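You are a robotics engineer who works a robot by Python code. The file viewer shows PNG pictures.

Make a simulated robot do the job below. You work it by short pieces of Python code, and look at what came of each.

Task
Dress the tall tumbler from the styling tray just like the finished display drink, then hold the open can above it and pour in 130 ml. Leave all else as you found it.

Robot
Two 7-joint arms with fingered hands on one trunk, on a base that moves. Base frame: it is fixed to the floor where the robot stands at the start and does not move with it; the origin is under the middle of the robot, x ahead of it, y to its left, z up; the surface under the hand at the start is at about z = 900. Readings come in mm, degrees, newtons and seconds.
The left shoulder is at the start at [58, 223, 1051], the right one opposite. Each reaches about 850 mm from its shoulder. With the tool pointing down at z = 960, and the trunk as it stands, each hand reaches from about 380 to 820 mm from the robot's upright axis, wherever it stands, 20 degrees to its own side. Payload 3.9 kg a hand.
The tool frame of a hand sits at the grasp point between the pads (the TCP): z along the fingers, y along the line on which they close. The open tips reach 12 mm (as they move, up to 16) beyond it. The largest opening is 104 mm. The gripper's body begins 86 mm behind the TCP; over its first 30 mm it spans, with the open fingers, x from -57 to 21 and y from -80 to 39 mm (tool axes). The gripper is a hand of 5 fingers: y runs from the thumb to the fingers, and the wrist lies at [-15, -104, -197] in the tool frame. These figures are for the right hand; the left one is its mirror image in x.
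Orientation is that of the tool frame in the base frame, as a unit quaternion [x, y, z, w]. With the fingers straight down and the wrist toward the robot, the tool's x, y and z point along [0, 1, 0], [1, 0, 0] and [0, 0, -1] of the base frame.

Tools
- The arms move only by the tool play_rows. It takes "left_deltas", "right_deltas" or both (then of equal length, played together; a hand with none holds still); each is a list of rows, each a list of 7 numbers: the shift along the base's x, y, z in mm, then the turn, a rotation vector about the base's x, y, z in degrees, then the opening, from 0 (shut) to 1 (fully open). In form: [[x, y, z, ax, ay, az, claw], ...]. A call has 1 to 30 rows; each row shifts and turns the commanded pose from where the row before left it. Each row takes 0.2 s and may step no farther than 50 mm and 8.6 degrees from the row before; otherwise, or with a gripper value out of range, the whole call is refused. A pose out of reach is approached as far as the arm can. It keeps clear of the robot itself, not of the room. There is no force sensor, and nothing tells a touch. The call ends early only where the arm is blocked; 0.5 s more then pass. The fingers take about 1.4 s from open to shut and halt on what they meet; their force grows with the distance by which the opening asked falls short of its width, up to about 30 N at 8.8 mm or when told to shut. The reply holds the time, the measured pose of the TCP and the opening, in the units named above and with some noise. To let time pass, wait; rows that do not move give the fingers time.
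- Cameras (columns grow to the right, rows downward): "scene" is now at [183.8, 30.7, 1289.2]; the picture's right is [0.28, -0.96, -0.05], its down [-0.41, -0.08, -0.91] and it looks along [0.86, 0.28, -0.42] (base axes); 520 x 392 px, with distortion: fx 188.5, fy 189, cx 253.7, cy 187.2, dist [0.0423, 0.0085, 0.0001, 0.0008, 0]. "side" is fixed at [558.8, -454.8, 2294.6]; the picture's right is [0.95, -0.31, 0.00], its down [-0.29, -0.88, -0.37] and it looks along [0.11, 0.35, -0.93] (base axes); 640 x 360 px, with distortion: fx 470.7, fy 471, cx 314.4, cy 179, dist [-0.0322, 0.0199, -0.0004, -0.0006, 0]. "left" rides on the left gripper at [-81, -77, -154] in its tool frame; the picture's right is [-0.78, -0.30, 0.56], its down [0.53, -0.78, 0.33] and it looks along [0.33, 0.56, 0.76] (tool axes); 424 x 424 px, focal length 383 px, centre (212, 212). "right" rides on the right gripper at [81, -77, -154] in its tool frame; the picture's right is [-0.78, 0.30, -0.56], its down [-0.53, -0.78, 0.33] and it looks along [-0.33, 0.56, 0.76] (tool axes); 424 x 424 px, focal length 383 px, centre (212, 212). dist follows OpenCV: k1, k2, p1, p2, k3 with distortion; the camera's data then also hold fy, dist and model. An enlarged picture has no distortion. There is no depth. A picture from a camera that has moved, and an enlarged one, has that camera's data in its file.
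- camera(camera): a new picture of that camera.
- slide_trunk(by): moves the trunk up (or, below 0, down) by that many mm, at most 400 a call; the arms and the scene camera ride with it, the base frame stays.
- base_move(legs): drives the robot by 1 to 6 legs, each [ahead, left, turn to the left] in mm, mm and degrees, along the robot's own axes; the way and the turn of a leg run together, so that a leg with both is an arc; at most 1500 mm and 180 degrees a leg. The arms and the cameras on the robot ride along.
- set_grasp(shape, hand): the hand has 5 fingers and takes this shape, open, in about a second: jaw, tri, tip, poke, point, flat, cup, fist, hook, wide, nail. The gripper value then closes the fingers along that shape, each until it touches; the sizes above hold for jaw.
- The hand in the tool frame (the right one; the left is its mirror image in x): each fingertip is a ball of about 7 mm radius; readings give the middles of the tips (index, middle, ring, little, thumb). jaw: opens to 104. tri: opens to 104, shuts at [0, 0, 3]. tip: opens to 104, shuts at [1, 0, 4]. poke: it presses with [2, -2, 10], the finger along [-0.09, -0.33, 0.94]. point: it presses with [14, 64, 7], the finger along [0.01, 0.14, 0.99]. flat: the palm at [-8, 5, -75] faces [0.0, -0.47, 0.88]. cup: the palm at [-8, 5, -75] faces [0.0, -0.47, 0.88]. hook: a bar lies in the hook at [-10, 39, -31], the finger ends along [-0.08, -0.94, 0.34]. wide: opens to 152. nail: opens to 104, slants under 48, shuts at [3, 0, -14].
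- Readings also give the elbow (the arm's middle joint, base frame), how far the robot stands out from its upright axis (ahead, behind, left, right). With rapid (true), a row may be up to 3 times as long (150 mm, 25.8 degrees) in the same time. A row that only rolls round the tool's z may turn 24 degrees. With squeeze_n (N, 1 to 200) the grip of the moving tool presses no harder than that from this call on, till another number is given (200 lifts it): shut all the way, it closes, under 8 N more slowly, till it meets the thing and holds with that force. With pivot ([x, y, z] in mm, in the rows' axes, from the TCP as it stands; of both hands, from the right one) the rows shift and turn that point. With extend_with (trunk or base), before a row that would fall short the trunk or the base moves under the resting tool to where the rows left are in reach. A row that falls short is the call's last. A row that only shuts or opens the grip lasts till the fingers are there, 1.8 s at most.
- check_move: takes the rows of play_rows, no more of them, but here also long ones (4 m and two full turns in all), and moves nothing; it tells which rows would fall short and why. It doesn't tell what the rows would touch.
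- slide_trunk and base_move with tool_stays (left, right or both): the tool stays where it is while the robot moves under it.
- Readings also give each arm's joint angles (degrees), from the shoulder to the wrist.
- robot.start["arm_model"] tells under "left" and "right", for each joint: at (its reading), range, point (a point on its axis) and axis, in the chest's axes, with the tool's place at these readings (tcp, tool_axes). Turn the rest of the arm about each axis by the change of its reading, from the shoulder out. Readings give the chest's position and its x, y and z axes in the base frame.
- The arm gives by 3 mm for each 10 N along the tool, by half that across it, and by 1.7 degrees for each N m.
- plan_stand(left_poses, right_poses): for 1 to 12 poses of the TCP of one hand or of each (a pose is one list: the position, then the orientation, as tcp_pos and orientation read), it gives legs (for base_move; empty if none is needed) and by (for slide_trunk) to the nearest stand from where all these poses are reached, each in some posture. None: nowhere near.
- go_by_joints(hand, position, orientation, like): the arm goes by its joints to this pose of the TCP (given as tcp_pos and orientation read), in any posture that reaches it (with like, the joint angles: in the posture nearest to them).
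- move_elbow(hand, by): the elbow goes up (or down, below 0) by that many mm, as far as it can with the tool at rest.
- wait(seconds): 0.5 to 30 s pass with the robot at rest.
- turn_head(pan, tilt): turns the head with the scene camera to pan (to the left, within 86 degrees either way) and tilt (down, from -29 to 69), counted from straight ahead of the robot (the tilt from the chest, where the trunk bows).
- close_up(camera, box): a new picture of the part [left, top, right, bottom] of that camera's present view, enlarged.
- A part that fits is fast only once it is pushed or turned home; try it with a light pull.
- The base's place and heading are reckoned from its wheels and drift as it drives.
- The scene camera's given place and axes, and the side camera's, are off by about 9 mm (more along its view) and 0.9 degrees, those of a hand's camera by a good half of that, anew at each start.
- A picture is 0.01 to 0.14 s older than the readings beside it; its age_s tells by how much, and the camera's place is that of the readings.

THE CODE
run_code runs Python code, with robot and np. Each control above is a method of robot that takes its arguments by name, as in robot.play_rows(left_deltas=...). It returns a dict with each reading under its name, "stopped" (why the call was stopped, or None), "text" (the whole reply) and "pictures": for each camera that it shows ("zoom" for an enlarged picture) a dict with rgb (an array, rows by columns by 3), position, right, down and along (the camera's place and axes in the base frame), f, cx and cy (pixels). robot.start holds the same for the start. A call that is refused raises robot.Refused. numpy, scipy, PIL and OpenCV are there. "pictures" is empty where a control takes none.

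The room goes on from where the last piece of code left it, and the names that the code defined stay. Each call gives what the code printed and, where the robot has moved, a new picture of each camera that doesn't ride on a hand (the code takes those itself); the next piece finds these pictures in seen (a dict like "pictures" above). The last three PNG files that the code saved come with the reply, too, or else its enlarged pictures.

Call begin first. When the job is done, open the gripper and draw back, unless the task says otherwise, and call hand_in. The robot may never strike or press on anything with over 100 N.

Request:
begin()

```text
The code runs in /workdir/runs/start0.
t: 0.0
left_tcp_pos: [551.7, 218.3, 1113.4]
left_orientation: [0.707, 0.707, -0.001, -0.001]
left_grip_width: 103.5
left_shape: jaw
left_fingertips: [[-5.8, 57.2, 3.6], [10.8, 59.5, 4.7], [27.8, 59.9, 0.0], [42.2, 56.8, -18.7], [-0.6, -58.8, 2.6]]
left_joint angles: [102.5, 33.8, -41.5, 92.0, 60.0, -115.4, 39.1]
left_elbow: [337.2, 392.6, 1079.8]
right_tcp_pos: [533.7, -166.5, 1105.1]
right_orientation: [0.707, 0.708, 0.0, 0.0]
right_grip_width: 103.6
right_shape: jaw
right_fingertips: [[5.6, 58.4, 3.3], [-11.3, 59.3, 4.8], [-28.1, 58.7, 0.0], [-43.1, 57.9, -19.1], [-0.4, -59.5, 1.5]]
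right_joint angles: [110.7, 35.0, -56.6, 96.8, -110.0, 109.0, -127.9]
right_elbow: [329.6, -398.5, 1113.4]
trunk travel left (down, up): [-175.0, 216.0]
robot x, y, heading: [4.1, 1.1, 0.0]
stands out: [628.0, 423.0, 475.0, 476.0]
chest position: [20.8, -1.1, 1056.7]
chest axes: [[0.9856, 0.0, -0.169], [0.0, 1.0, -0.0001], [0.169, 0.0001, 0.9856]]
head pan, tilt: [16.8, 15.4]
at 0 s; pictures: scene, side
```

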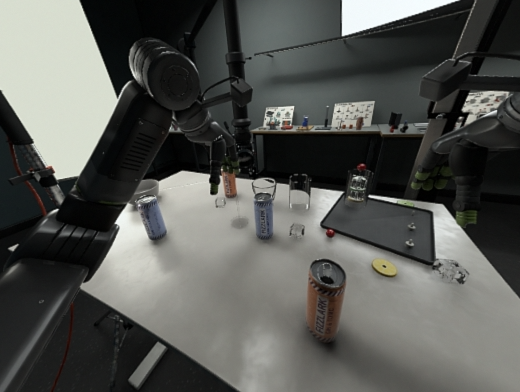

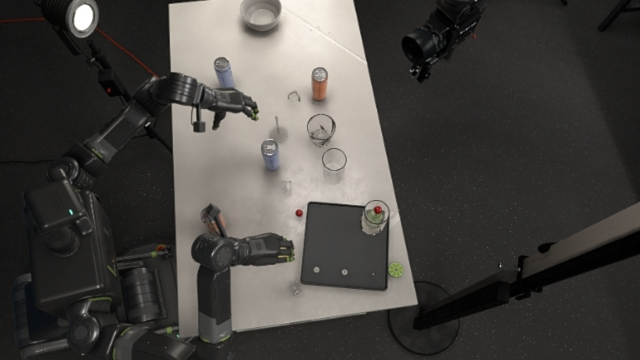

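```python
from PIL import Image
import cv2
def sv(p,name):
    Image.fromarray(np.asarray(p['rgb']).astype(np.uint8)).save(name)
def zoom(cam,box,name):
    r=robot.close_up(camera=cam,box=box)
    p=r['pictures']['zoom']; sv(p,name); return p
print(robot.start.keys())
a=zoom('side',[270,170,430,310],'a.png')
b=zoom('scene',[300,140,480,300],'b.png')
c=zoom('scene',[190,140,350,260],'c.png')
print(a['rgb'].shape, {k:v for k,v in a.items() if k!='rgb'})
```

```text
dict_keys(['stopped', 'text', 't', 'left_tcp_pos', 'left_orientation', 'left_grip_width', 'left_shape', 'left_fingertips', 'left_joint angles', 'left_elbow', 'right_tcp_pos', 'right_orientation', 'right_grip_width', 'right_shape', 'right_fingertips', 'right_joint angles', 'right_elbow', 'trunk travel left (down, up)', 'robot x, y, heading', 'stands out', 'chest position', 'chest axes', 'head pan, tilt', 'pictures', 'arm_model'])
(358, 640, 3) {'position': array([ 558.8, -454.8, 2294.6]), 'right': array([ 0.9514, -0.3081,  0.    ]), 'down': array([-0.2862, -0.8839, -0.3699]), 'along': array([ 0.114 ,  0.3519, -0.9291]), 'f': 1200.2, 'cx': 228.5, 'cy': 22.9, 'age_s': 0.042}
at 0 s; pictures: a.png, b.png, c.png
```

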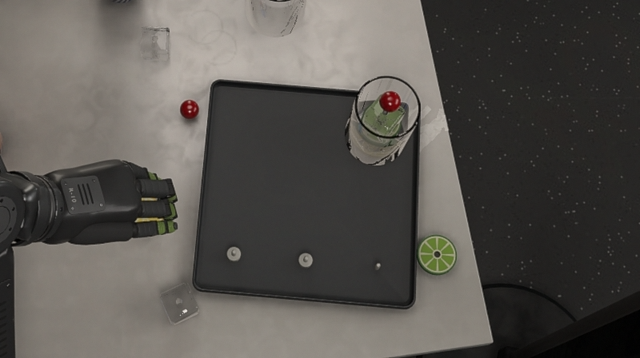

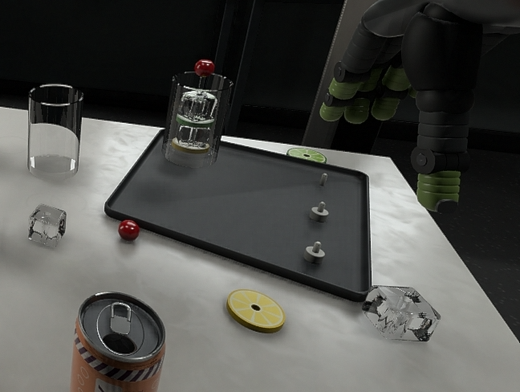

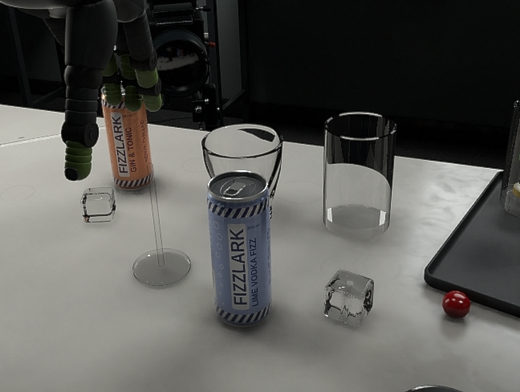

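```python
a=zoom('scene',[335,155,385,210],'a.png')
b=zoom('side',[350,190,410,245],'b.png')
c=zoom('side',[200,40,360,200],'c.png')
```

```text
at 0 s; pictures: a.png, b.png, c.png
```

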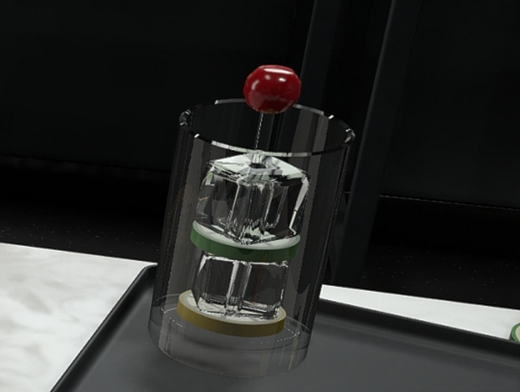

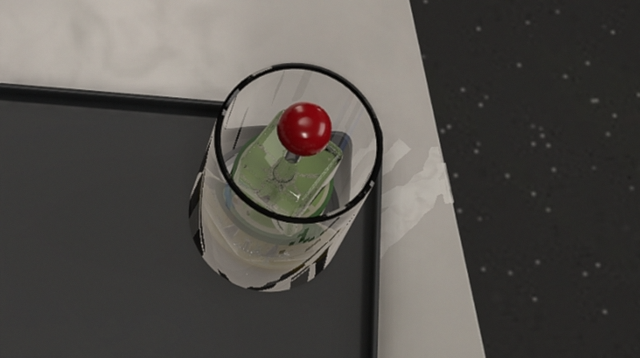

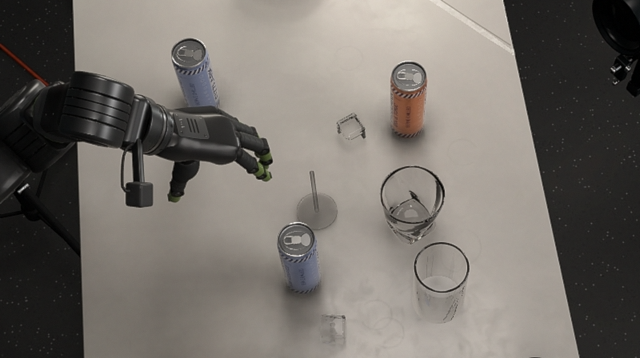

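```python
a=zoom('side',[265,255,345,305],'a.png')
b=zoom('side',[262,170,322,222],'b.png')
c=zoom('side',[255,80,335,150],'c.png')
```

```text
at 0 s; pictures: a.png, b.png, c.png
```

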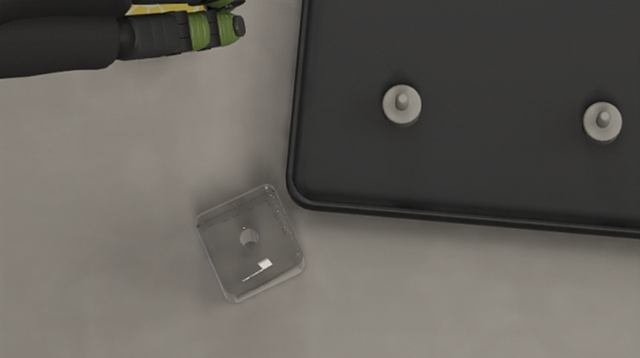

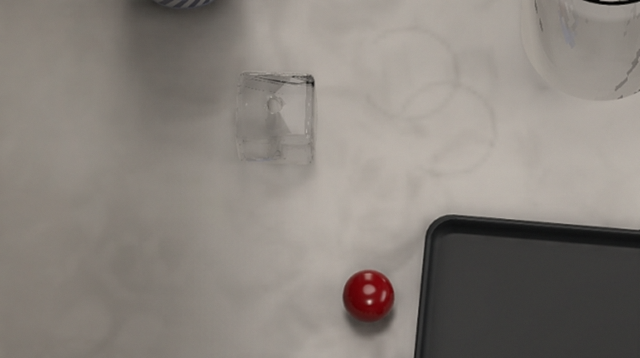

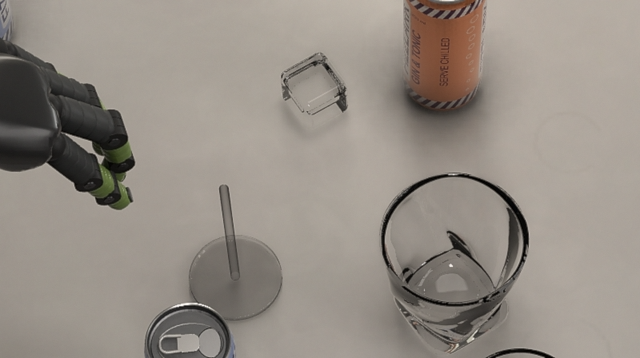

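```python
def cam(c,name=None):
    r=robot.camera(camera=c); p=r['pictures'][c]
    if name: sv(p,name)
    return p
a=cam('left','a.png'); b=cam('right','b.png')
c=zoom('scene',[400,210,480,290],'c.png')
print({k:v for k,v in a.items() if k!='rgb'})
print({k:v for k,v in b.items() if k!='rgb'})
print(robot.start['arm_model'])
print({k:v for k,v in robot.start['pictures']['scene'].items() if k!='rgb'})
```

```text
{'position': array([ 473.7,  137.6, 1267.5]), 'right': array([-0.2957, -0.7759, -0.5573]), 'down': array([-0.7775,  0.5344, -0.3315]), 'along': array([ 0.555 ,  0.3354, -0.7613]), 'f': 383.1, 'cx': 212.0, 'cy': 212.0, 'age_s': 0.043}
{'position': array([ 457.9,  -86.6, 1258.1]), 'right': array([ 0.2977, -0.7765,  0.5553]), 'down': array([-0.7769, -0.5352, -0.3319]), 'along': array([ 0.5549, -0.3325, -0.7625]), 'f': 383.1, 'cx': 212.0, 'cy': 212.0, 'age_s': 0.034}
{'left': {'at': [102.5, 33.78, -41.53, 92.0, 59.97, -115.36, 39.12], 'range': [[-66.0, 170.0], [-23.0, 147.0], [-147.0, 147.0], [2.0, 144.0], [-164.0, 164.0], [-115.0, 115.0], [-172.0, 172.0]], 'point': [[37.3, 153.4, 0.3], [37.3, 222.9, 0.3], [117.0, 277.5, 18.2], [306.9, 394.0, 76.2], [339.4, 349.6, 158.2], [373.9, 232.3, 323.6], [414.0, 232.3, 285.9]], 'axis': [[0.0, -1.0, -0.0001], [-0.2189, -0.0001, 0.9758], [-0.8111, -0.5559, -0.182], [0.5512, -0.6221, -0.556], [-0.1675, 0.5703, -0.8042], [-0.4318, -0.7758, -0.4602], [-0.7291, -0.0002, 0.6844]], 'slides': [False, False, False, False, False, False, False], 'tcp': [510.4, 217.3, 147.0], 'tool_axes': [[-0.0001, 1.0, 0.0002], [0.9854, 0.0, 0.1704], [0.1704, 0.0002, -0.9854]]}, 'right': {'at': [110.66, 35.03, -56.56, 96.76, -109.98, 108.99, -127.91], 'range': [[-66.0, 170.0], [-23.0, 147.0], [-147.0, 147.0], [2.0, 144.0], [-164.0, 164.0], [-115.0, 115.0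], [-172.0, 172.0]], 'point': [[37.3, -153.7, 0.3], [37.3, -223.2, 0.3], [112.5, -279.6, 28.9], [293.1, -397.6, 109.2], [324.4, -335.2, 179.2], [357.3, -181.8, 312.1], [397.5, -181.8, 274.4]], 'axis': [[0.0, -1.0, -0.0001], [0.3552, 0.0001, -0.9348], [0.7654, -0.5741, 0.2907], [-0.5921, -0.4513, 0.6677], [0.1603, 0.746, 0.6464], [-0.54, 0.6144, -0.5753], [0.7292, 0.0001, -0.6843]], 'slides': [False, False, False, False, False, False, False], 'tcp': [493.9, -166.8, 135.5], 'tool_axes': [[0.0, 1.0, 0.0001], [0.9854, 0.0, 0.1705], [0.1705, 0.0001, -0.9854]]}}
{'position': array([ 183.8,   30.7, 1289.2]), 'right': array([ 0.2847, -0.9574, -0.0487]), 'down': array([-0.4142, -0.077 , -0.9069]), 'along': array([ 0.8645,  0.2784, -0.4185]), 'f': 188.5, 'cx': 253.7, 'cy': 187.2, 'fy': 189.0, 'dist': array([0.0423, 0.0085, 0.0001, 0.0008, 0.    ]), 'model': 'radial', 'age_s': 0.044}
at 0 s; pictures: a.png, b.png, c.png
```

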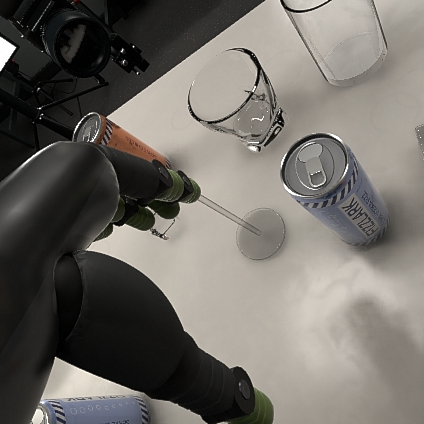

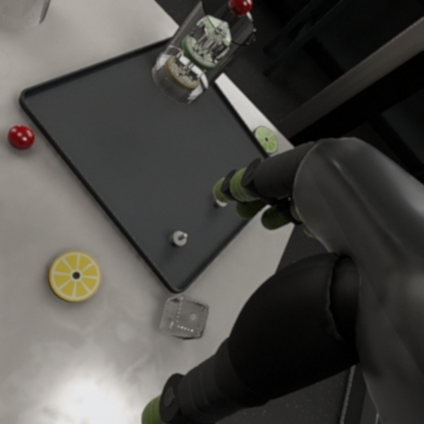

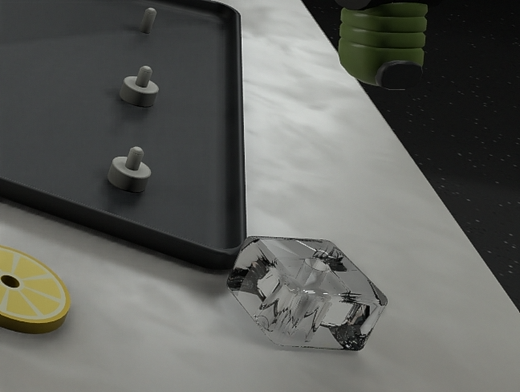

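```python
from scipy.spatial.transform import Rotation as Rot
def ray(p,u,v):
    f=p['f']; fy=p.get('fy',f)
    if 'dist' in p and p['dist'] is not None:
        K=np.array([[f,0,p['cx']],[0,fy,p['cy']],[0,0,1.]])
        xy=cv2.undistortPoints(np.array([[[u,v]]],float),K,np.array(p['dist'],float))[0,0]
    else: xy=np.array([(u-p['cx'])/f,(v-p['cy'])/fy])
    d=xy[0]*np.array(p['right'])+xy[1]*np.array(p['down'])+np.array(p['along'])
    return np.array(p['position'],float), d/np.linalg.norm(d)
def onz(p,u,v,z):
    o,d=ray(p,u,v); return o+d*(z-o[2])/d[2]
def proj(p,X):
    X=np.atleast_2d(np.array(X,float))-np.array(p['position'])
    R=np.array([p['right'],p['down'],p['along']])
    c=X@np.linalg.inv(R); x=c[:,0]/c[:,2]; y=c[:,1]/c[:,2]
    if 'dist' in p and p['dist'] is not None:
        k1,k2,p1,p2,k3=p['dist']; r2=x*x+y*y; s=1+k1*r2+k2*r2*r2+k3*r2**3
        x,y=x*s+2*p1*x*y+p2*(r2+2*x*x), y*s+p1*(r2+2*y*y)+2*p2*x*y
    return np.stack([p['cx']+p['f']*x,p['cy']+p.get('fy',p['f'])*y],1).squeeze()
def tri(obs):
    A=np.zeros((3,3));b=np.zeros(3);rs=[]
    for p,u,v in obs:
        o,d=ray(p,u,v); M=np.eye(3)-np.outer(d,d); A+=M; b+=M@o; rs.append((o,M))
    X=np.linalg.solve(A,b)
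    return X,[round(float(np.linalg.norm(M@(X-o))),1) for o,M in rs]
np.set_printoptions(precision=1,suppress=True,linewidth=150)
S0=robot.start['pictures']['scene']; D0=robot.start['pictures']['side']; L0=a; R0=b
print('cherry',tri([(S0,330,233),(D0,299,213),(R0,21,137)]))
print('lemon',tri([(S0,385,267),(R0,76,275)]))
print('lime',tri([(S0,408,203),(D0,396,270),(R0,266,139)]))
print('cubeA',tri([(S0,451,270),(D0,296,289),(R0,185,317)]))
print('cubeB',tri([(S0,297,231),(D0,287,186)]))
print('cubeC',tri([(S0,220,202),(D0,294,97)]))
print('stand',tri([(S0,240,222),(D0,281,134),(L0,261,233)]))
print('disp cherry',tri([(S0,362,167),(D0,378,210),(R0,241,4)]))
print('tumbler top',tri([(S0,300,176),(D0,334.5,159)]))
print('rocks top',tri([(S0,264,183),(D0,321,126),(L0,226,86)]))
print('blue can top',tri([(S0,263,197),(D0,269,147),(L0,315,165)]))
print('open can top',onz(S0,327,271,1030), onz(S0,322,335,900))
for u,v in [(309,202),(304,284),(388,290),(390,208)]: print('tray',onz(D0,u,v,905))
for u,v in [(169,4),(180,335),(417,304),(353,0)]: print('table',onz(D0,u,v,900))
```

```text
cherry (array([644.1, -34. , 942.8]), [2.5, 2.7, 4.8])
lemon (array([ 556. , -133.9,  945.1]), [2.8, 2.8])
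lime (array([ 861.2, -277.9,  936.5]), [12.5, 4.6, 15.0])
cubeA (array([ 571.6, -243.2,  949.1]), [6.3, 3.5, 8.8])
cubeB (array([636.4,  56.7, 944.5]), [3.6, 3.6])
cubeC (array([751. , 355.1, 941.1]), [2.6, 2.6])
stand (array([670.9, 246.3, 919.6]), [3.5, 3.7, 2.8])
disp cherry (array([ 846.3, -127.3, 1061. ]), [10.4, 2.6, 11.5])
tumbler top (array([ 786.1,   59.4, 1051.6]), [2.0, 2.0])
rocks top (array([ 787. ,  188.1, 1012.6]), [4.8, 3.3, 6.6])
blue can top (array([ 615.9,  149.9, 1053. ]), [4.5, 1.8, 3.1])
open can top [ 430.5   -7.1 1030. ] [409.7  -9.1 900. ]
tray [689.5   3.3 905. ]
tray [ 598.7 -233.2  905. ]
tray [ 826.2 -325.4  905. ]
tray [922.8 -93.  905. ]
table [427.4 916.8 900. ]
table [ 221.7 -261.4  900. ]
table [ 892.6 -388.5  900. ]
table [1092.7  720.1  900. ]
at 0 s; pictures: none, as the robot has not moved
```

```python
ST=dict(robot.start)
def upd(r):
    global ST
    for k,v in r.items():
        if k not in('pictures',): ST[k]=v
    if r.get('stopped'): print('STOPPED:',r['stopped'])
    return r
def pose(h): return np.array(ST[h+'_tcp_pos'],float), Rot.from_quat(ST[h+'_orientation'])
GRIP={'left':1.0,'right':1.0}
def mkrows(dp,rv,g,step=40,astep=7,n=None):
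    dp=np.array(dp,float); rv=np.array(rv,float)
    if n is None: n=max(1,int(np.ceil(np.linalg.norm(dp)/step)),int(np.ceil(np.linalg.norm(rv)/astep)))
    return [list(dp/n)+list(rv/n)+[g] for _ in range(n)]
def play(h,rows,**kw):
    r=None
    for i in range(0,len(rows),30):
        rr=[[float(x) for x in row] for row in rows[i:i+30]]
        r=upd(robot.play_rows(**{h+'_deltas':rr},**kw))
        GRIP[h]=rr[-1][6]
        if r.get('stopped'): break
    return r
def rowsto(h,pos=None,R=None,g=None,step=40,astep=7):
    p0,R0=pose(h)
    dp=np.zeros(3) if pos is None else np.array(pos,float)-p0
    rv=np.zeros(3) if R is None else np.degrees((R*R0.inv()).as_rotvec())
    return mkrows(dp,rv,GRIP[h] if g is None else g,step,astep)
def move(h,pos=None,R=None,g=None,step=40,astep=7,**kw):
    r=play(h,rowsto(h,pos,R,g,step,astep),**kw)
    p,Rm=pose(h)
    print(h,'at',p,'err',None if pos is None else p-np.array(pos),'ang',None if R is None else round(np.degrees((Rm*R.inv()).magnitude()),2),'w',ST[h+'_grip_width'])
    return r
def shift(h,dp,rv=(0,0,0),g=None,step=40,astep=7,**kw):
    r=play(h,mkrows(dp,rv,GRIP[h] if g is None else g,step,astep),**kw)
    print(h,'at',pose(h)[0],'w',ST[h+'_grip_width']); return r
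def chk(h,pos=None,R=None):
    r=robot.check_move(**{h+'_deltas':[[float(x) for x in row] for row in rowsto(h,pos,R,None,45,8)][:30]}); return r['text']
RD=Rot.from_matrix(np.array([[0,1,0],[1,0,0],[0,0,-1]],float).T)
def Rz(a): return Rot.from_euler('z',a,degrees=True)
def Ry(a): return Rot.from_euler('y',a,degrees=True)
def Rx(a): return Rot.from_euler('x',a,degrees=True)
a=zoom('side',[225,0,300,42],'a.png')
b=zoom('scene',[295,250,360,350],'b.png')
r=robot.close_up(camera='left',box=[270,0,400,110]); sv(r['pictures']['zoom'],'c.png')
print(r.keys()); print(r['text'])
for i in range(4):
    r=robot.camera(camera='right'); print(r.get('right_tcp_pos'),r.get('right_orientation'),r['pictures']['right']['position'].tolist(),r['pictures']['right']['along'].tolist())
```

```text
dict_keys(['stopped', 'text', '3.26 times; it has an f, cx and cy of its own', 'pictures'])
3.26 times; it has an f, cx and cy of its own
None None [457.9, -86.6, 1258.1] [0.5549, -0.3325, -0.7625]
None None [457.9, -86.6, 1258.1] [0.5549, -0.3325, -0.7625]
None None [457.9, -86.6, 1258.1] [0.5549, -0.3325, -0.7625]
None None [457.9, -86.6, 1258.1] [0.5549, -0.3325, -0.7625]
at 0 s; pictures: a.png, b.png, c.png
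```

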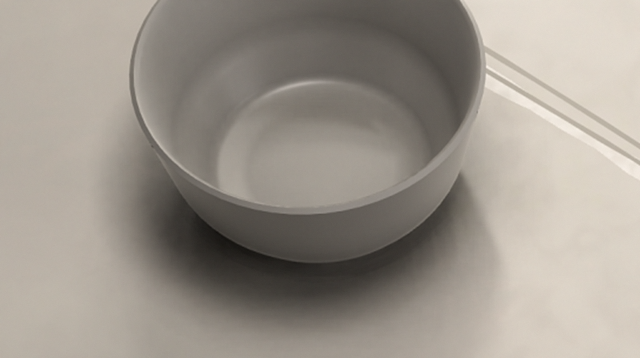

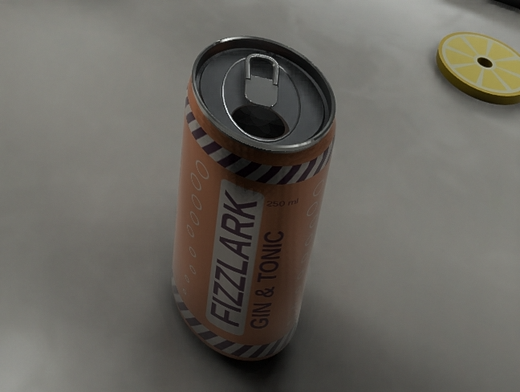

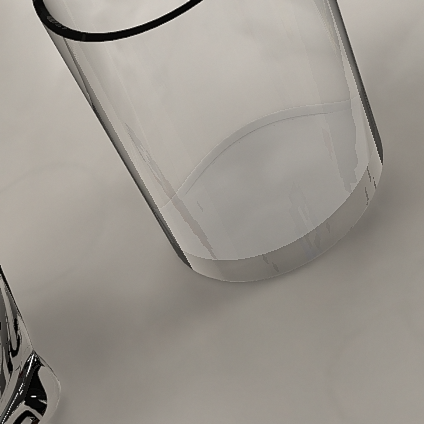

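```python
for nm,pos,R in [('a',[600,-150,1100],Ry(-15)*RD),('b',[600,-200,1100],Rz(35)*Ry(-15)*RD),('c',[620,-150,1100],Rz(-25)*Ry(-10)*RD),('d',[650,-250,1100],Rz(70)*Ry(-10)*RD),('e',[620,-150,1100],Rx(25)*Ry(-10)*RD),('f',[620,-150,1100],Rx(-25)*Ry(-10)*RD),('g',[860,-278,950],RD),('h',[556,-134,930],RD)]:
    print(nm,chk('right',pos,R))
print(robot.plan_stand(right_poses=[[860,-278,935]+list(RD.as_quat())])['text'])
```

```text
a every row is in reach
right fingertips at the last pose, as now bent (base frame): [[655.0, -144.0, 1113.0], [656.0, -161.0, 1112.0], [655.0, -178.0, 1116.0], [648.0, -193.0, 1134.0], [542.0, -150.0, 1084.0]]
b every row is in reach
right fingertips at the last pose, as now bent (base frame): [[642.0, -163.0, 1113.0], [653.0, -176.0, 1112.0], [661.0, -190.0, 1116.0], [664.0, -207.0, 1134.0], [552.0, -232.0, 1084.0]]
c every row is in reach
right fingertips at the last pose, as now bent (base frame): [[673.0, -169.0, 1108.0], [667.0, -185.0, 1107.0], [659.0, -200.0, 1111.0], [648.0, -212.0, 1129.0], [566.0, -126.0, 1089.0]]
d right hand would fall short: row 5, 6, 7, 8, 9 (row 5: joint 7 at its end (1 is at the shoulder); short by 12.0 mm and 6.0 degrees; another posture of the arm reaches the last pose; with extend_with the robot looks for a place from which the rows are in reach)
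right fingertips at the last pose, as now bent (base frame): [[662.0, -194.0, 1108.0], [679.0, -199.0, 1107.0], [695.0, -205.0, 1111.0], [707.0, -215.0, 1129.0], [628.0, -305.0, 1088.0]]
e every row is in reach
right fingertips at the last pose, as now bent (base frame): [[676.0, -148.0, 1110.0], [677.0, -163.0, 1102.0], [677.0, -180.0, 1098.0], [671.0, -201.0, 1109.0], [561.0, -145.0, 1090.0]]
f every row is in reach
right fingertips at the last pose, as now bent (base frame): [[676.0, -142.0, 1105.0], [677.0, -158.0, 1111.0], [677.0, -171.0, 1122.0], [671.0, -177.0, 1145.0], [561.0, -155.0, 1090.0]]
g right hand would fall short: row 7, 8, 9 (row 7: joint 7 at its end (1 is at the shoulder); short by 12.0 mm and 0.0 degrees; no clear posture reaches the last pose from here; it does with the base 200.0 mm ahead and 0.0 to the left; with extend_with the robot looks for a place from which the rows are in reach)
right fingertips at the last pose, as now bent (base frame): [[917.0, -272.0, 948.0], [918.0, -289.0, 947.0], [918.0, -306.0, 951.0], [916.0, -321.0, 970.0], [800.0, -278.0, 949.0]]
h every row is in reach
right fingertips at the last pose, as now bent (base frame): [[613.0, -128.0, 928.0], [614.0, -145.0, 927.0], [614.0, -162.0, 931.0], [612.0, -177.0, 950.0], [496.0, -134.0, 929.0]]
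legs: [[225.0, 150.0, 0.0], [0.0, 0.0, 30.0]]
by: 200.0
at 0 s; pictures: scene, side
```

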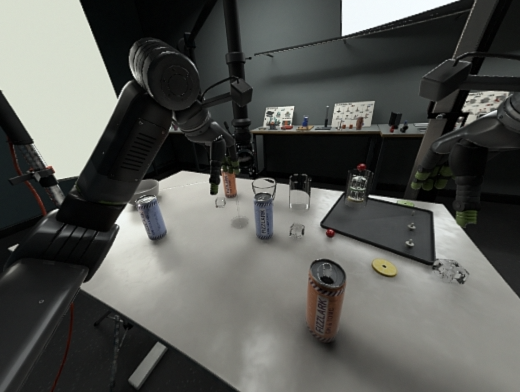

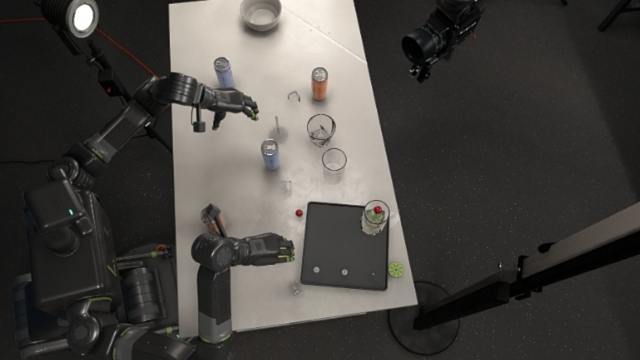

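```python
def zat(camn,p,X,mag=4,name=None):
    u,v=proj(p,X); H,W=p['rgb'].shape[:2]
    w=W/mag/2; h=H/mag/2
    if not(0<=u<W and 0<=v<H): return None
    u=np.clip(u,w,W-w); v=np.clip(v,h,H-h)
    r=robot.close_up(camera=camn,box=[float(u-w),float(v-h),float(u+w),float(v+h)]); z=r['pictures']['zoom']
    if name: sv(z,name)
    return z
def mont(imgs,name,cols=3,scale=1):
    imgs=[np.asarray(i['rgb'] if isinstance(i,dict) else i).astype(np.uint8) for i in imgs]
    h=max(i.shape[0] for i in imgs); w=max(i.shape[1] for i in imgs)
    rows=(len(imgs)+cols-1)//cols
    M=np.zeros((rows*h,cols*w,3),np.uint8)
    for k,i in enumerate(imgs): M[k//cols*h:k//cols*h+i.shape[0],k%cols*w:k%cols*w+i.shape[1]]=i
    if scale!=1: M=cv2.resize(M,None,fx=scale,fy=scale,interpolation=cv2.INTER_CUBIC if scale>1 else cv2.INTER_AREA)
    Image.fromarray(M).save(name)
FE={'cherry':[640,-34,930],'lemon':[556,-134,930],'lime':[861,-278,925],'peg1':onz(D0,316.5,269,940),'peg2':onz(D0,344.5,271.5,940),'dch':[846,-127,1055]}
CAL=[]
def calshot(h,FE=FE):
    upd(robot.wait(seconds=0.5))
    p=cam(h); e={'h':h,'full':p,'pose':pose(h),'z':{}}
    for k,X in FE.items():
        z=zat(h,p,X,3)
        if z is not None: e['z'][k]=z
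    CAL.append(e); return p
ims=[calshot('right')]
for pos,R in [([600,-150,1100],Ry(-10)*RD),([600,-190,1100],Rz(30)*Ry(-5)*RD),([620,-150,1100],Rz(-25)*Ry(-5)*RD),([620,-190,1100],Rx(25)*Ry(-5)*RD),([640,-150,1080],Rx(10)*Ry(10)*RD)]:
    move('right',pos,R); ims.append(calshot('right'))
mont(ims,'a.png')
```

```text
right at [ 600.4 -150.1 1100.6] err [ 0.4 -0.1  0.6] ang 0.22 w 103.8
right at [ 599.5 -188.7 1100.3] err [-0.5  1.3  0.3] ang 0.49 w 103.8
right at [ 618.6 -151.  1100.1] err [-1.4 -1.   0.1] ang 0.52 w 103.8
right at [ 621.  -189.7 1100.3] err [1.  0.3 0.3] ang 0.33 w 103.8
right at [ 641.2 -148.1 1080.1] err [1.2 1.9 0.1] ang 0.14 w 103.8
at 12 s; pictures: scene, side, a.png
```

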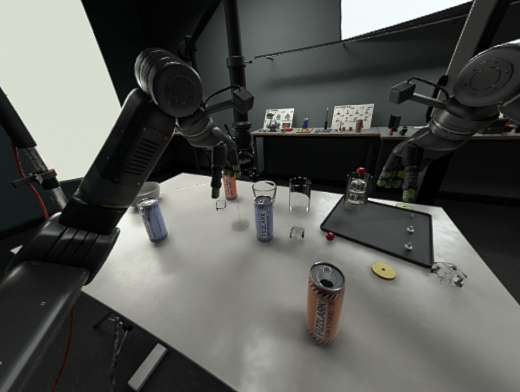

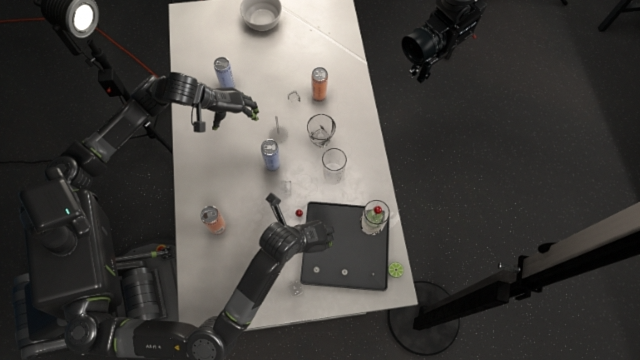

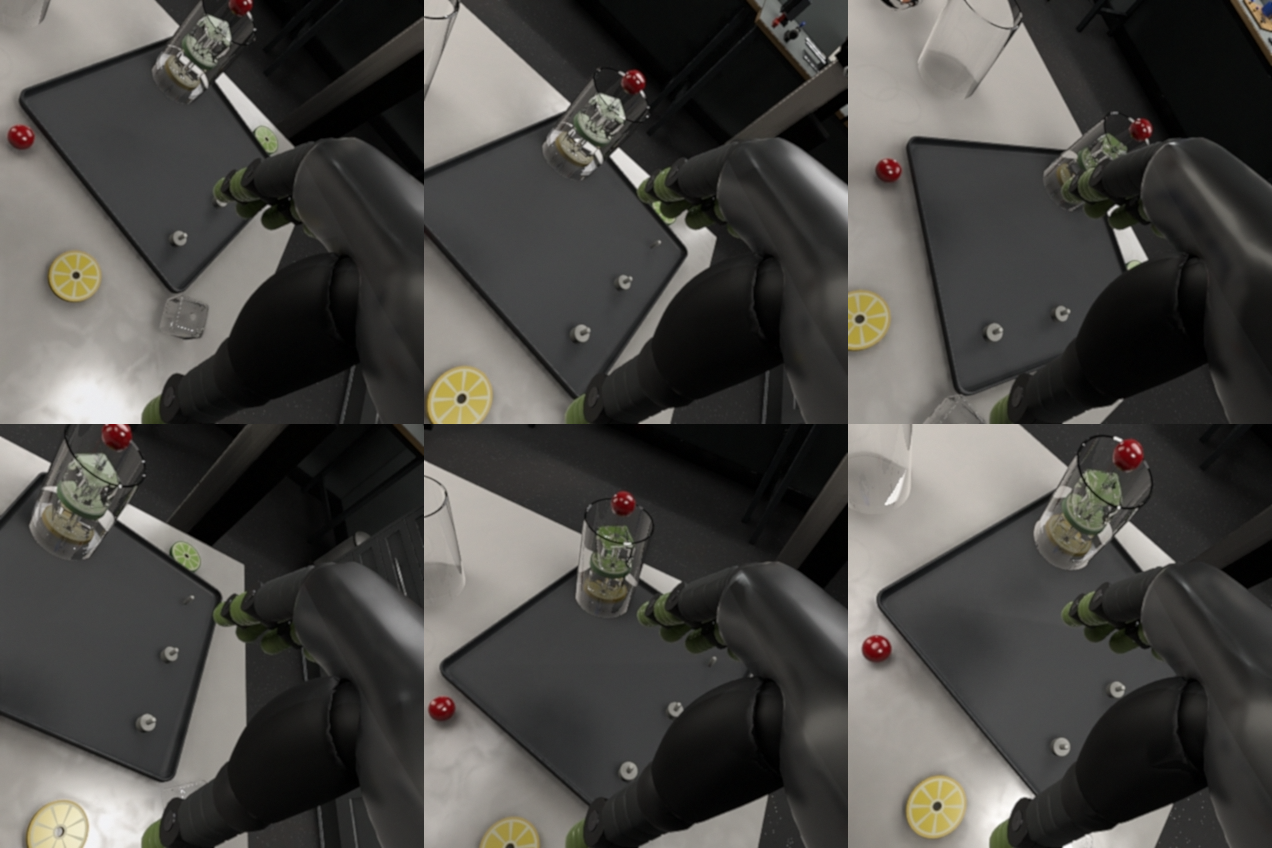

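```python
print(ST['text'])
for k in ['cherry','lemon','dch']:
    print(k,[i for i,e in enumerate(CAL) if k in e['z']])
mont([e['z']['lemon'] for e in CAL if 'lemon' in e['z']],'a.png')
mont([e['z']['dch'] for e in CAL if 'dch' in e['z']],'b.png')
mont([e['z']['peg1'] for e in CAL if 'peg1' in e['z']],'c.png')
```

```text
t: 11.6
left_tcp_pos: [552.0, 218.5, 1113.2]
left_orientation: [0.707, 0.707, -0.001, -0.001]
left_grip_width: 103.5
left_shape: jaw
left_fingertips: [[-5.8, 57.2, 3.6], [10.8, 59.5, 4.7], [27.8, 59.9, 0.0], [42.2, 56.8, -18.7], [-0.6, -58.8, 2.6]]
left_joint angles: [101.2, 34.0, -41.8, 92.4, 59.8, -114.7, 39.2]
left_elbow: [331.6, 396.3, 1084.9]
right_tcp_pos: [640.6, -149.7, 1080.3]
right_orientation: [0.695, 0.708, 0.001, -0.123]
right_grip_width: 103.8
right_shape: jaw
right_fingertips: [[5.6, 58.4, 3.3], [-11.3, 59.3, 4.8], [-28.1, 58.7, 0.0], [-43.1, 57.9, -19.1], [-0.4, -59.5, 1.5]]
right_joint angles: [111.3, 24.6, -64.6, 61.0, -103.8, 94.3, -143.1]
right_elbow: [354.5, -344.0, 1130.3]
trunk travel left (down, up): [-181.0, 211.0]
robot x, y, heading: [4.1, 1.1, 0.0]
stands out: [723.0, 421.0, 476.0, 421.0]
chest position: [19.4, 0.7, 1062.0]
chest axes: [[0.9869, 0.0, -0.1613], [0.0, 1.0, -0.0003], [0.1613, 0.0003, 0.9869]]
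head pan, tilt: [16.8, 15.4]
cherry [0, 2, 4, 5]
lemon [0, 1, 5]
dch [1, 2, 3, 4, 5]
at 12 s; pictures: a.png, b.png, c.png
```

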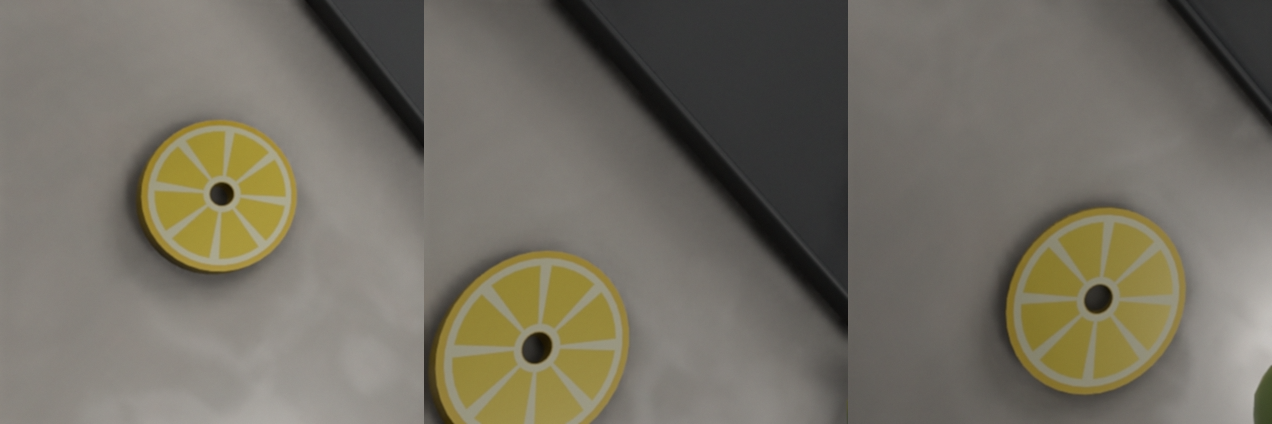

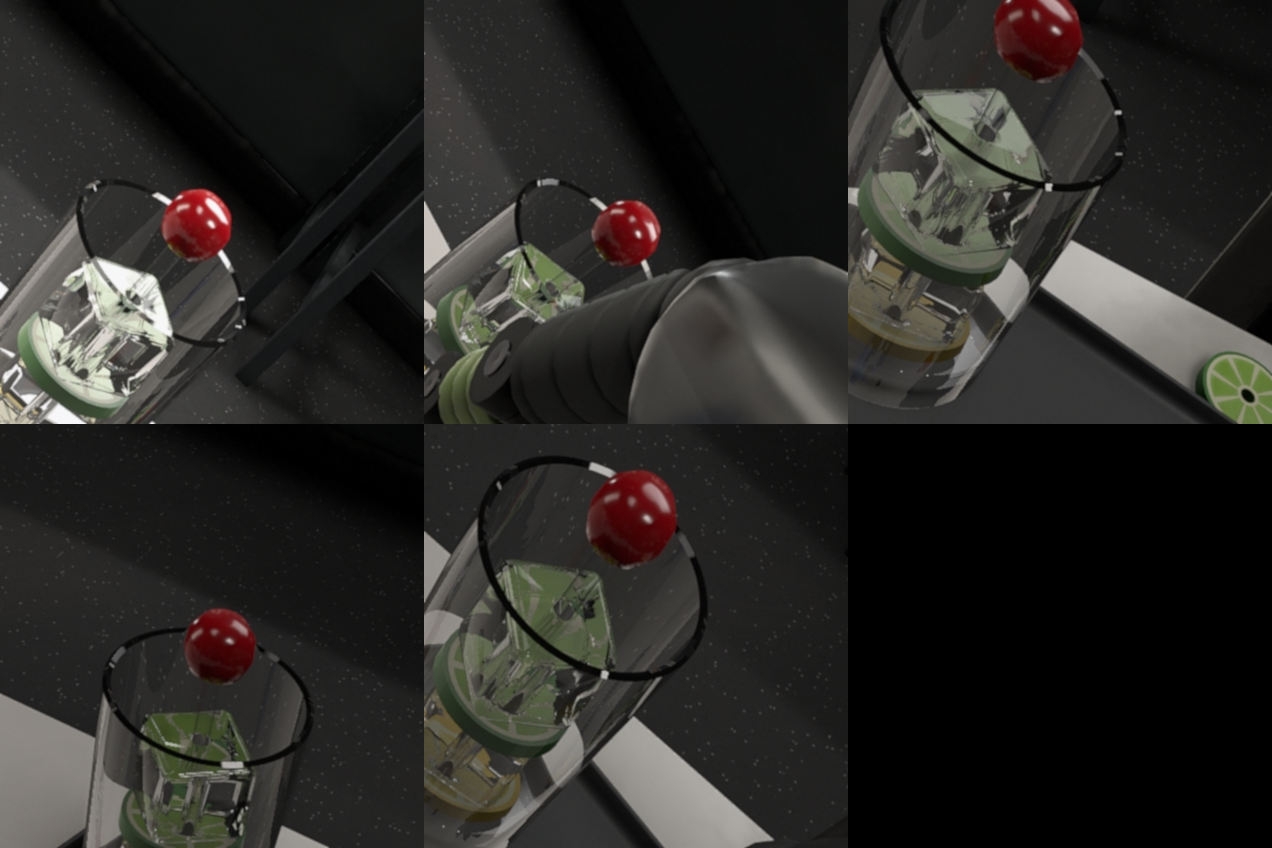

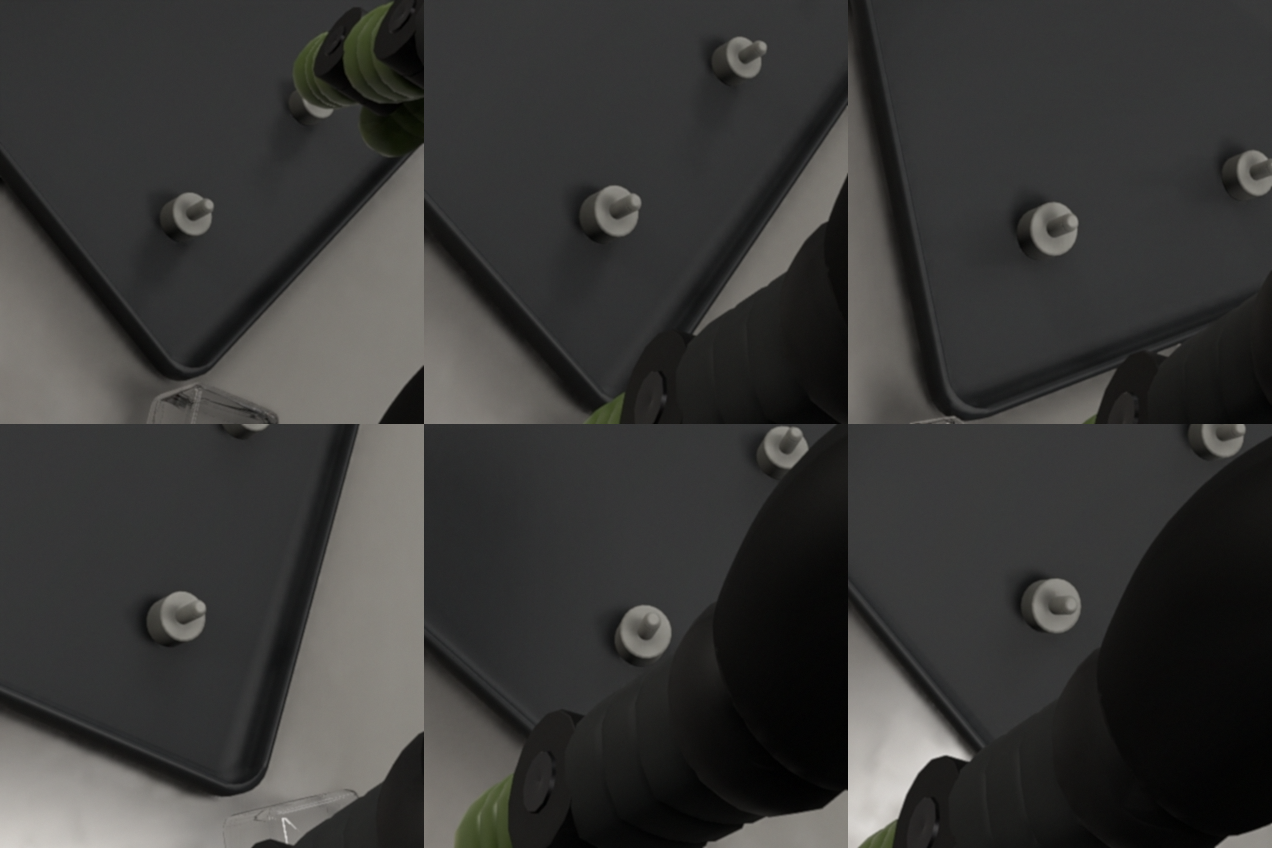

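```python
from scipy.optimize import least_squares
from scipy import ndimage as ndi
def redblob(p,near=None):
    im=np.asarray(p['rgb']).astype(float); r,g,b=im[...,0],im[...,1],im[...,2]
    m=(r>1.9*g+8)&(r>1.9*b+8)
    m=ndi.binary_opening(m,iterations=1)
    lab,n=ndi.label(ndi.binary_closing(m,iterations=2))
    best=None
    for i in range(1,n+1):
        ys,xs=np.nonzero(lab==i)
        if len(xs)<40: continue
        hull=cv2.convexHull(np.stack([xs,ys],1).astype(np.int32)); mm=np.zeros(m.shape,np.uint8); cv2.fillConvexPoly(mm,hull,1)
        ys,xs=np.nonzero(mm); c=np.array([xs.mean(),ys.mean()]); 
        edge=xs.min()<=2 or ys.min()<=2 or xs.max()>=m.shape[1]-3 or ys.max()>=m.shape[0]-3
        sc=-len(xs) if near is None else np.linalg.norm(c-near)
        if best is None or sc<best[0]: best=(sc,c,np.sqrt(len(xs)/np.pi),edge)
    return None if best is None else best[1:]
def darkc(p,u,v,rad):
    im=np.asarray(p['rgb']).astype(float)[...,:2].mean(2)
    u0,v0=int(round(u)),int(round(v)); s=im[v0-rad:v0+rad+1,u0-rad:u0+rad+1]
    hi=np.percentile(s,85); lo=np.percentile(s,3)
    m=s<lo+0.62*(hi-lo); lab,n=ndi.label(m); m=lab==lab[rad,rad] if lab[rad,rad] else m
    m=ndi.binary_fill_holes(m); ys,xs=np.nonzero(m); return np.array([xs.mean()+u0-rad,ys.mean()+v0-rad])
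def brightc(p,u,v,rad):
    im=np.asarray(p['rgb']).astype(float).mean(2)
    return None
OB=[]
for i,e in enumerate(CAL):
    for k in('cherry','dch'):
        if k in e['z']:
            rb=redblob(e['z'][k])
            if rb and not rb[2]: OB.append((i,k,e['z'][k],rb[0],3)); print(i,k,rb)
for i,uv in [(0,(221,193)),(1,(112,347)),(5,(250,298))]:
    c=darkc(CAL[i]['z']['lemon'],*uv,22); OB.append((i,'lemon',CAL[i]['z']['lemon'],c,3)); print(c)
for i,uv in [(2,(11,319)),(3,(60,408))]:
    c=darkc(CAL[i]['full'],*uv,8); OB.append((i,'lemon',CAL[i]['full'],c,1)); print(c)
for i,uv in [(0,(190,213.5)),(1,(190,210.5)),(2,(205,227.5)),(3,(181.5,191.5)),(4,(221,207.5)),(5,(206.5,181))]:
    OB.append((i,'peg1',CAL[i]['z']['peg1'],np.array(uv),2))
OB.append((3,'lime',CAL[3]['z']['dch'],darkc(CAL[3]['z']['dch'],400,396,14),3))
OB.append((0,'lime',CAL[0]['full'],np.array([266,139.]),1))
def fixcam(p,d):
    q=dict(p); M=np.array([p['right'],p['down'],p['along']],float).T
    U,_,Vt=np.linalg.svd(M); M=U@Vt
    q['position']=np.array(p['position'])+M@d[:3]
    M=M@Rot.from_rotvec(np.radians(d[3:6])).as_matrix()
    q['right'],q['down'],q['along']=M.T; return q
def BA(OB,FE,prior=True):
    names=sorted(set(o[1] for o in OB))
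    def res(x):
        r=[]
        for i,k,p,uv,w in OB:
            X=x[6+3*names.index(k):9+3*names.index(k)]
            r+=list((proj(fixcam(p,x[:6]),X)-uv)/p['f']*383/0.5*min(w,2)/2)
        r+=list(x[:3]/4)+list(x[3:6]/0.5)
        return np.array(r)
    x0=np.concatenate([np.zeros(6)]+[np.array(FE[k],float) for k in names])
    s=least_squares(res,x0); J=s.jac; sd=np.sqrt(np.diag(np.linalg.inv(J.T@J)))
    print('mount',np.round(s.x[:6],2).tolist(),'sd',np.round(sd[:6],2).tolist(),'rms',np.sqrt(np.mean(s.fun**2)))
    P={}
    for j,k in enumerate(names): P[k]=s.x[6+3*j:9+3*j]; print(k,P[k],sd[6+3*j:9+3*j])
    return s.x[:6],P,s.fun
dR,P,fun=BA(OB,FE); print(fun)
```

```text
0 cherry (array([ 63.8, 195. ]), np.float64(37.31763325901154), np.False_)
1 dch (array([198.2, 222.8]), np.float64(35.29230205919094), np.False_)
2 cherry (array([122.5, 223.1]), np.float64(35.869326170906554), np.False_)
2 dch (array([203.7, 232.3]), np.float64(32.80072278626208), np.False_)
4 cherry (array([ 53.2, 183.1]), np.float64(37.28776720119881), np.False_)
4 dch (array([220.6, 220.4]), np.float64(35.44080714206772), np.False_)
5 cherry (array([ 85.8, 163.9]), np.float64(41.0154574335254), np.False_)
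5 dch (array([208.9,  92.3]), np.float64(45.772433525668156), np.False_)
[221.5 193.5]
[112.5 347.5]
[249.9 298.6]
[ 11.3 318.6]
[ 60.4 407.1]
mount [1.34, 1.37, 0.99, 0.09, 0.45, 0.72] sd [1.49, 1.74, 1.16, 0.24, 0.21, 0.2] rms 0.7610814181762549
cherry [661.4 -33.7 911.6] [0.7 0.8 1.6]
dch [ 864.1 -133.8 1042.4] [1.8 1.  1.2]
lemon [ 571.9 -140.4  906.3] [0.6 0.6 1.2]
lime [ 882.9 -287.6  909.3] [5.3 4.1 5.7]
peg1 [ 657.5 -216.7  912.8] [0.6 0.5 1.2]
[-0.5  0.3 -0.6 -0.2 -0.2 -0.3 -0.3 -0.5  0.2 -0.9  0.6 -0.6  0.4  0.6  0.2  0.6  0.2  0.6 -1.4 -2.   1.4  1.6  0.3  0.2 -0.6  0.4  0.5  0.8 -0.7
 -1.2 -0.5 -0.3 -0.7  1.   0.5 -1.   0.9  0.8 -0.5  0.3  1.2 -0.2  0.3  0.3  0.2  0.2  0.9  1.4]
at 12 s; pictures: none, as the robot has not moved
```

```python
move('right',[600,-330,1130],Ry(-10)*RD)
FE.update(P); FE.update({'rodtop':[685,250,1015],'stand':[685,250,904],'cubeB':[652,57,915],'cubeC':[770,365,915]})
ims=[]
n0=len(CAL)
for pos,R in [([600,200,1110],Rz(-15)*Ry(-5)*RD),([600,60,1110],Rz(-35)*Ry(-5)*RD),([600,-50,1100],Rz(-30)*Ry(-3)*RD),([620,-60,1100],Rz(0)*Rx(-25)*RD),([640,20,1100],Rz(-60)*Rx(-10)*RD),([660,150,1110],Rz(-10)*Rx(-20)*Ry(5)*RD)]:
    t=chk('left',pos,R)
    if not t.startswith('every'): print(t); continue
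    move('left',pos,R); ims.append(calshot('left',FE))
mont(ims,'a.png')
```

```text
right at [ 600.8 -329.8 1129.4] err [ 0.8  0.2 -0.6] ang 0.13 w 103.8
left at [ 598.8  202.3 1111.1] err [-1.2  2.3  1.1] ang 0.41 w 103.5
left at [ 599.9   59.4 1110.6] err [-0.1 -0.6  0.6] ang 0.58 w 103.5
left at [ 599.5  -49.1 1098.3] err [-0.5  0.9 -1.7] ang 0.27 w 103.5
left at [ 621.3  -59.7 1101.3] err [1.3 0.3 1.3] ang 0.13 w 103.5
left at [ 641.    22.3 1099.8] err [ 1.   2.3 -0.2] ang 0.5 w 103.5
left at [ 657.9  148.4 1110. ] err [-2.1 -1.6  0. ] ang 0.38 w 103.5
at 27 s; pictures: scene, side, a.png
```

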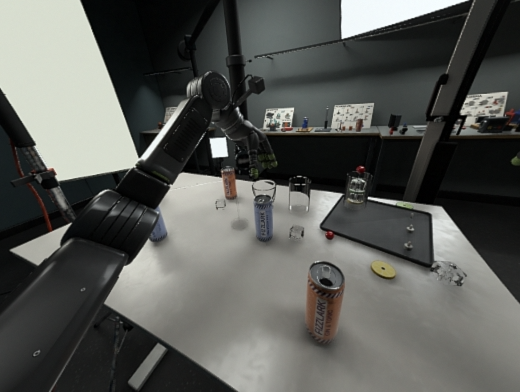

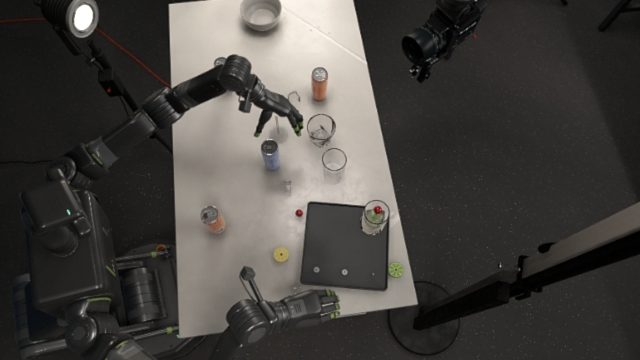

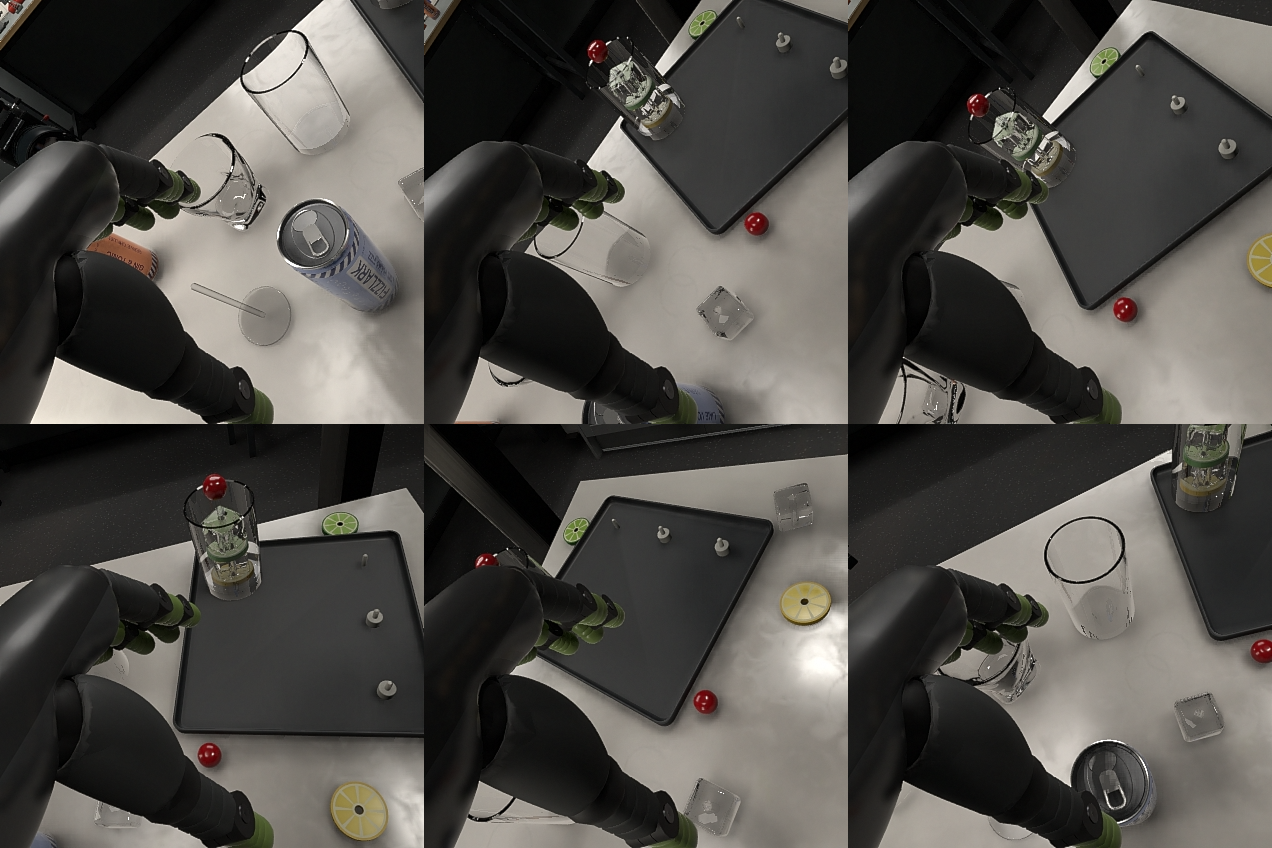

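```python
for i in range(n0,len(CAL)): print(i,list(CAL[i]['z']))
mont([e['z']['peg1'] for e in CAL[n0:] if 'peg1' in e['z']]+[e['z']['lemon'] for e in CAL[n0:] if 'lemon' in e['z']],'a.png')
mont([e['z']['lime'] for e in CAL[n0:] if 'lime' in e['z']]+[CAL[n0]['z']['rodtop'],CAL[n0]['z']['stand']],'b.png')
mont([e['z']['cubeB'] for e in CAL[n0:] if 'cubeB' in e['z']],'c.png')
```

```text
6 ['rodtop', 'stand', 'cubeC']
7 ['cherry', 'lime', 'peg1', 'peg2', 'dch', 'cubeB']
8 ['cherry', 'lime', 'peg1', 'peg2', 'dch', 'cubeB']
9 ['cherry', 'lemon', 'lime', 'peg1', 'peg2', 'dch', 'cubeB']
10 ['cherry', 'lemon', 'lime', 'peg1', 'peg2', 'dch', 'cubeB']
11 ['cherry', 'rodtop', 'stand', 'cubeB', 'cubeC']
at 27 s; pictures: a.png, b.png, c.png
```

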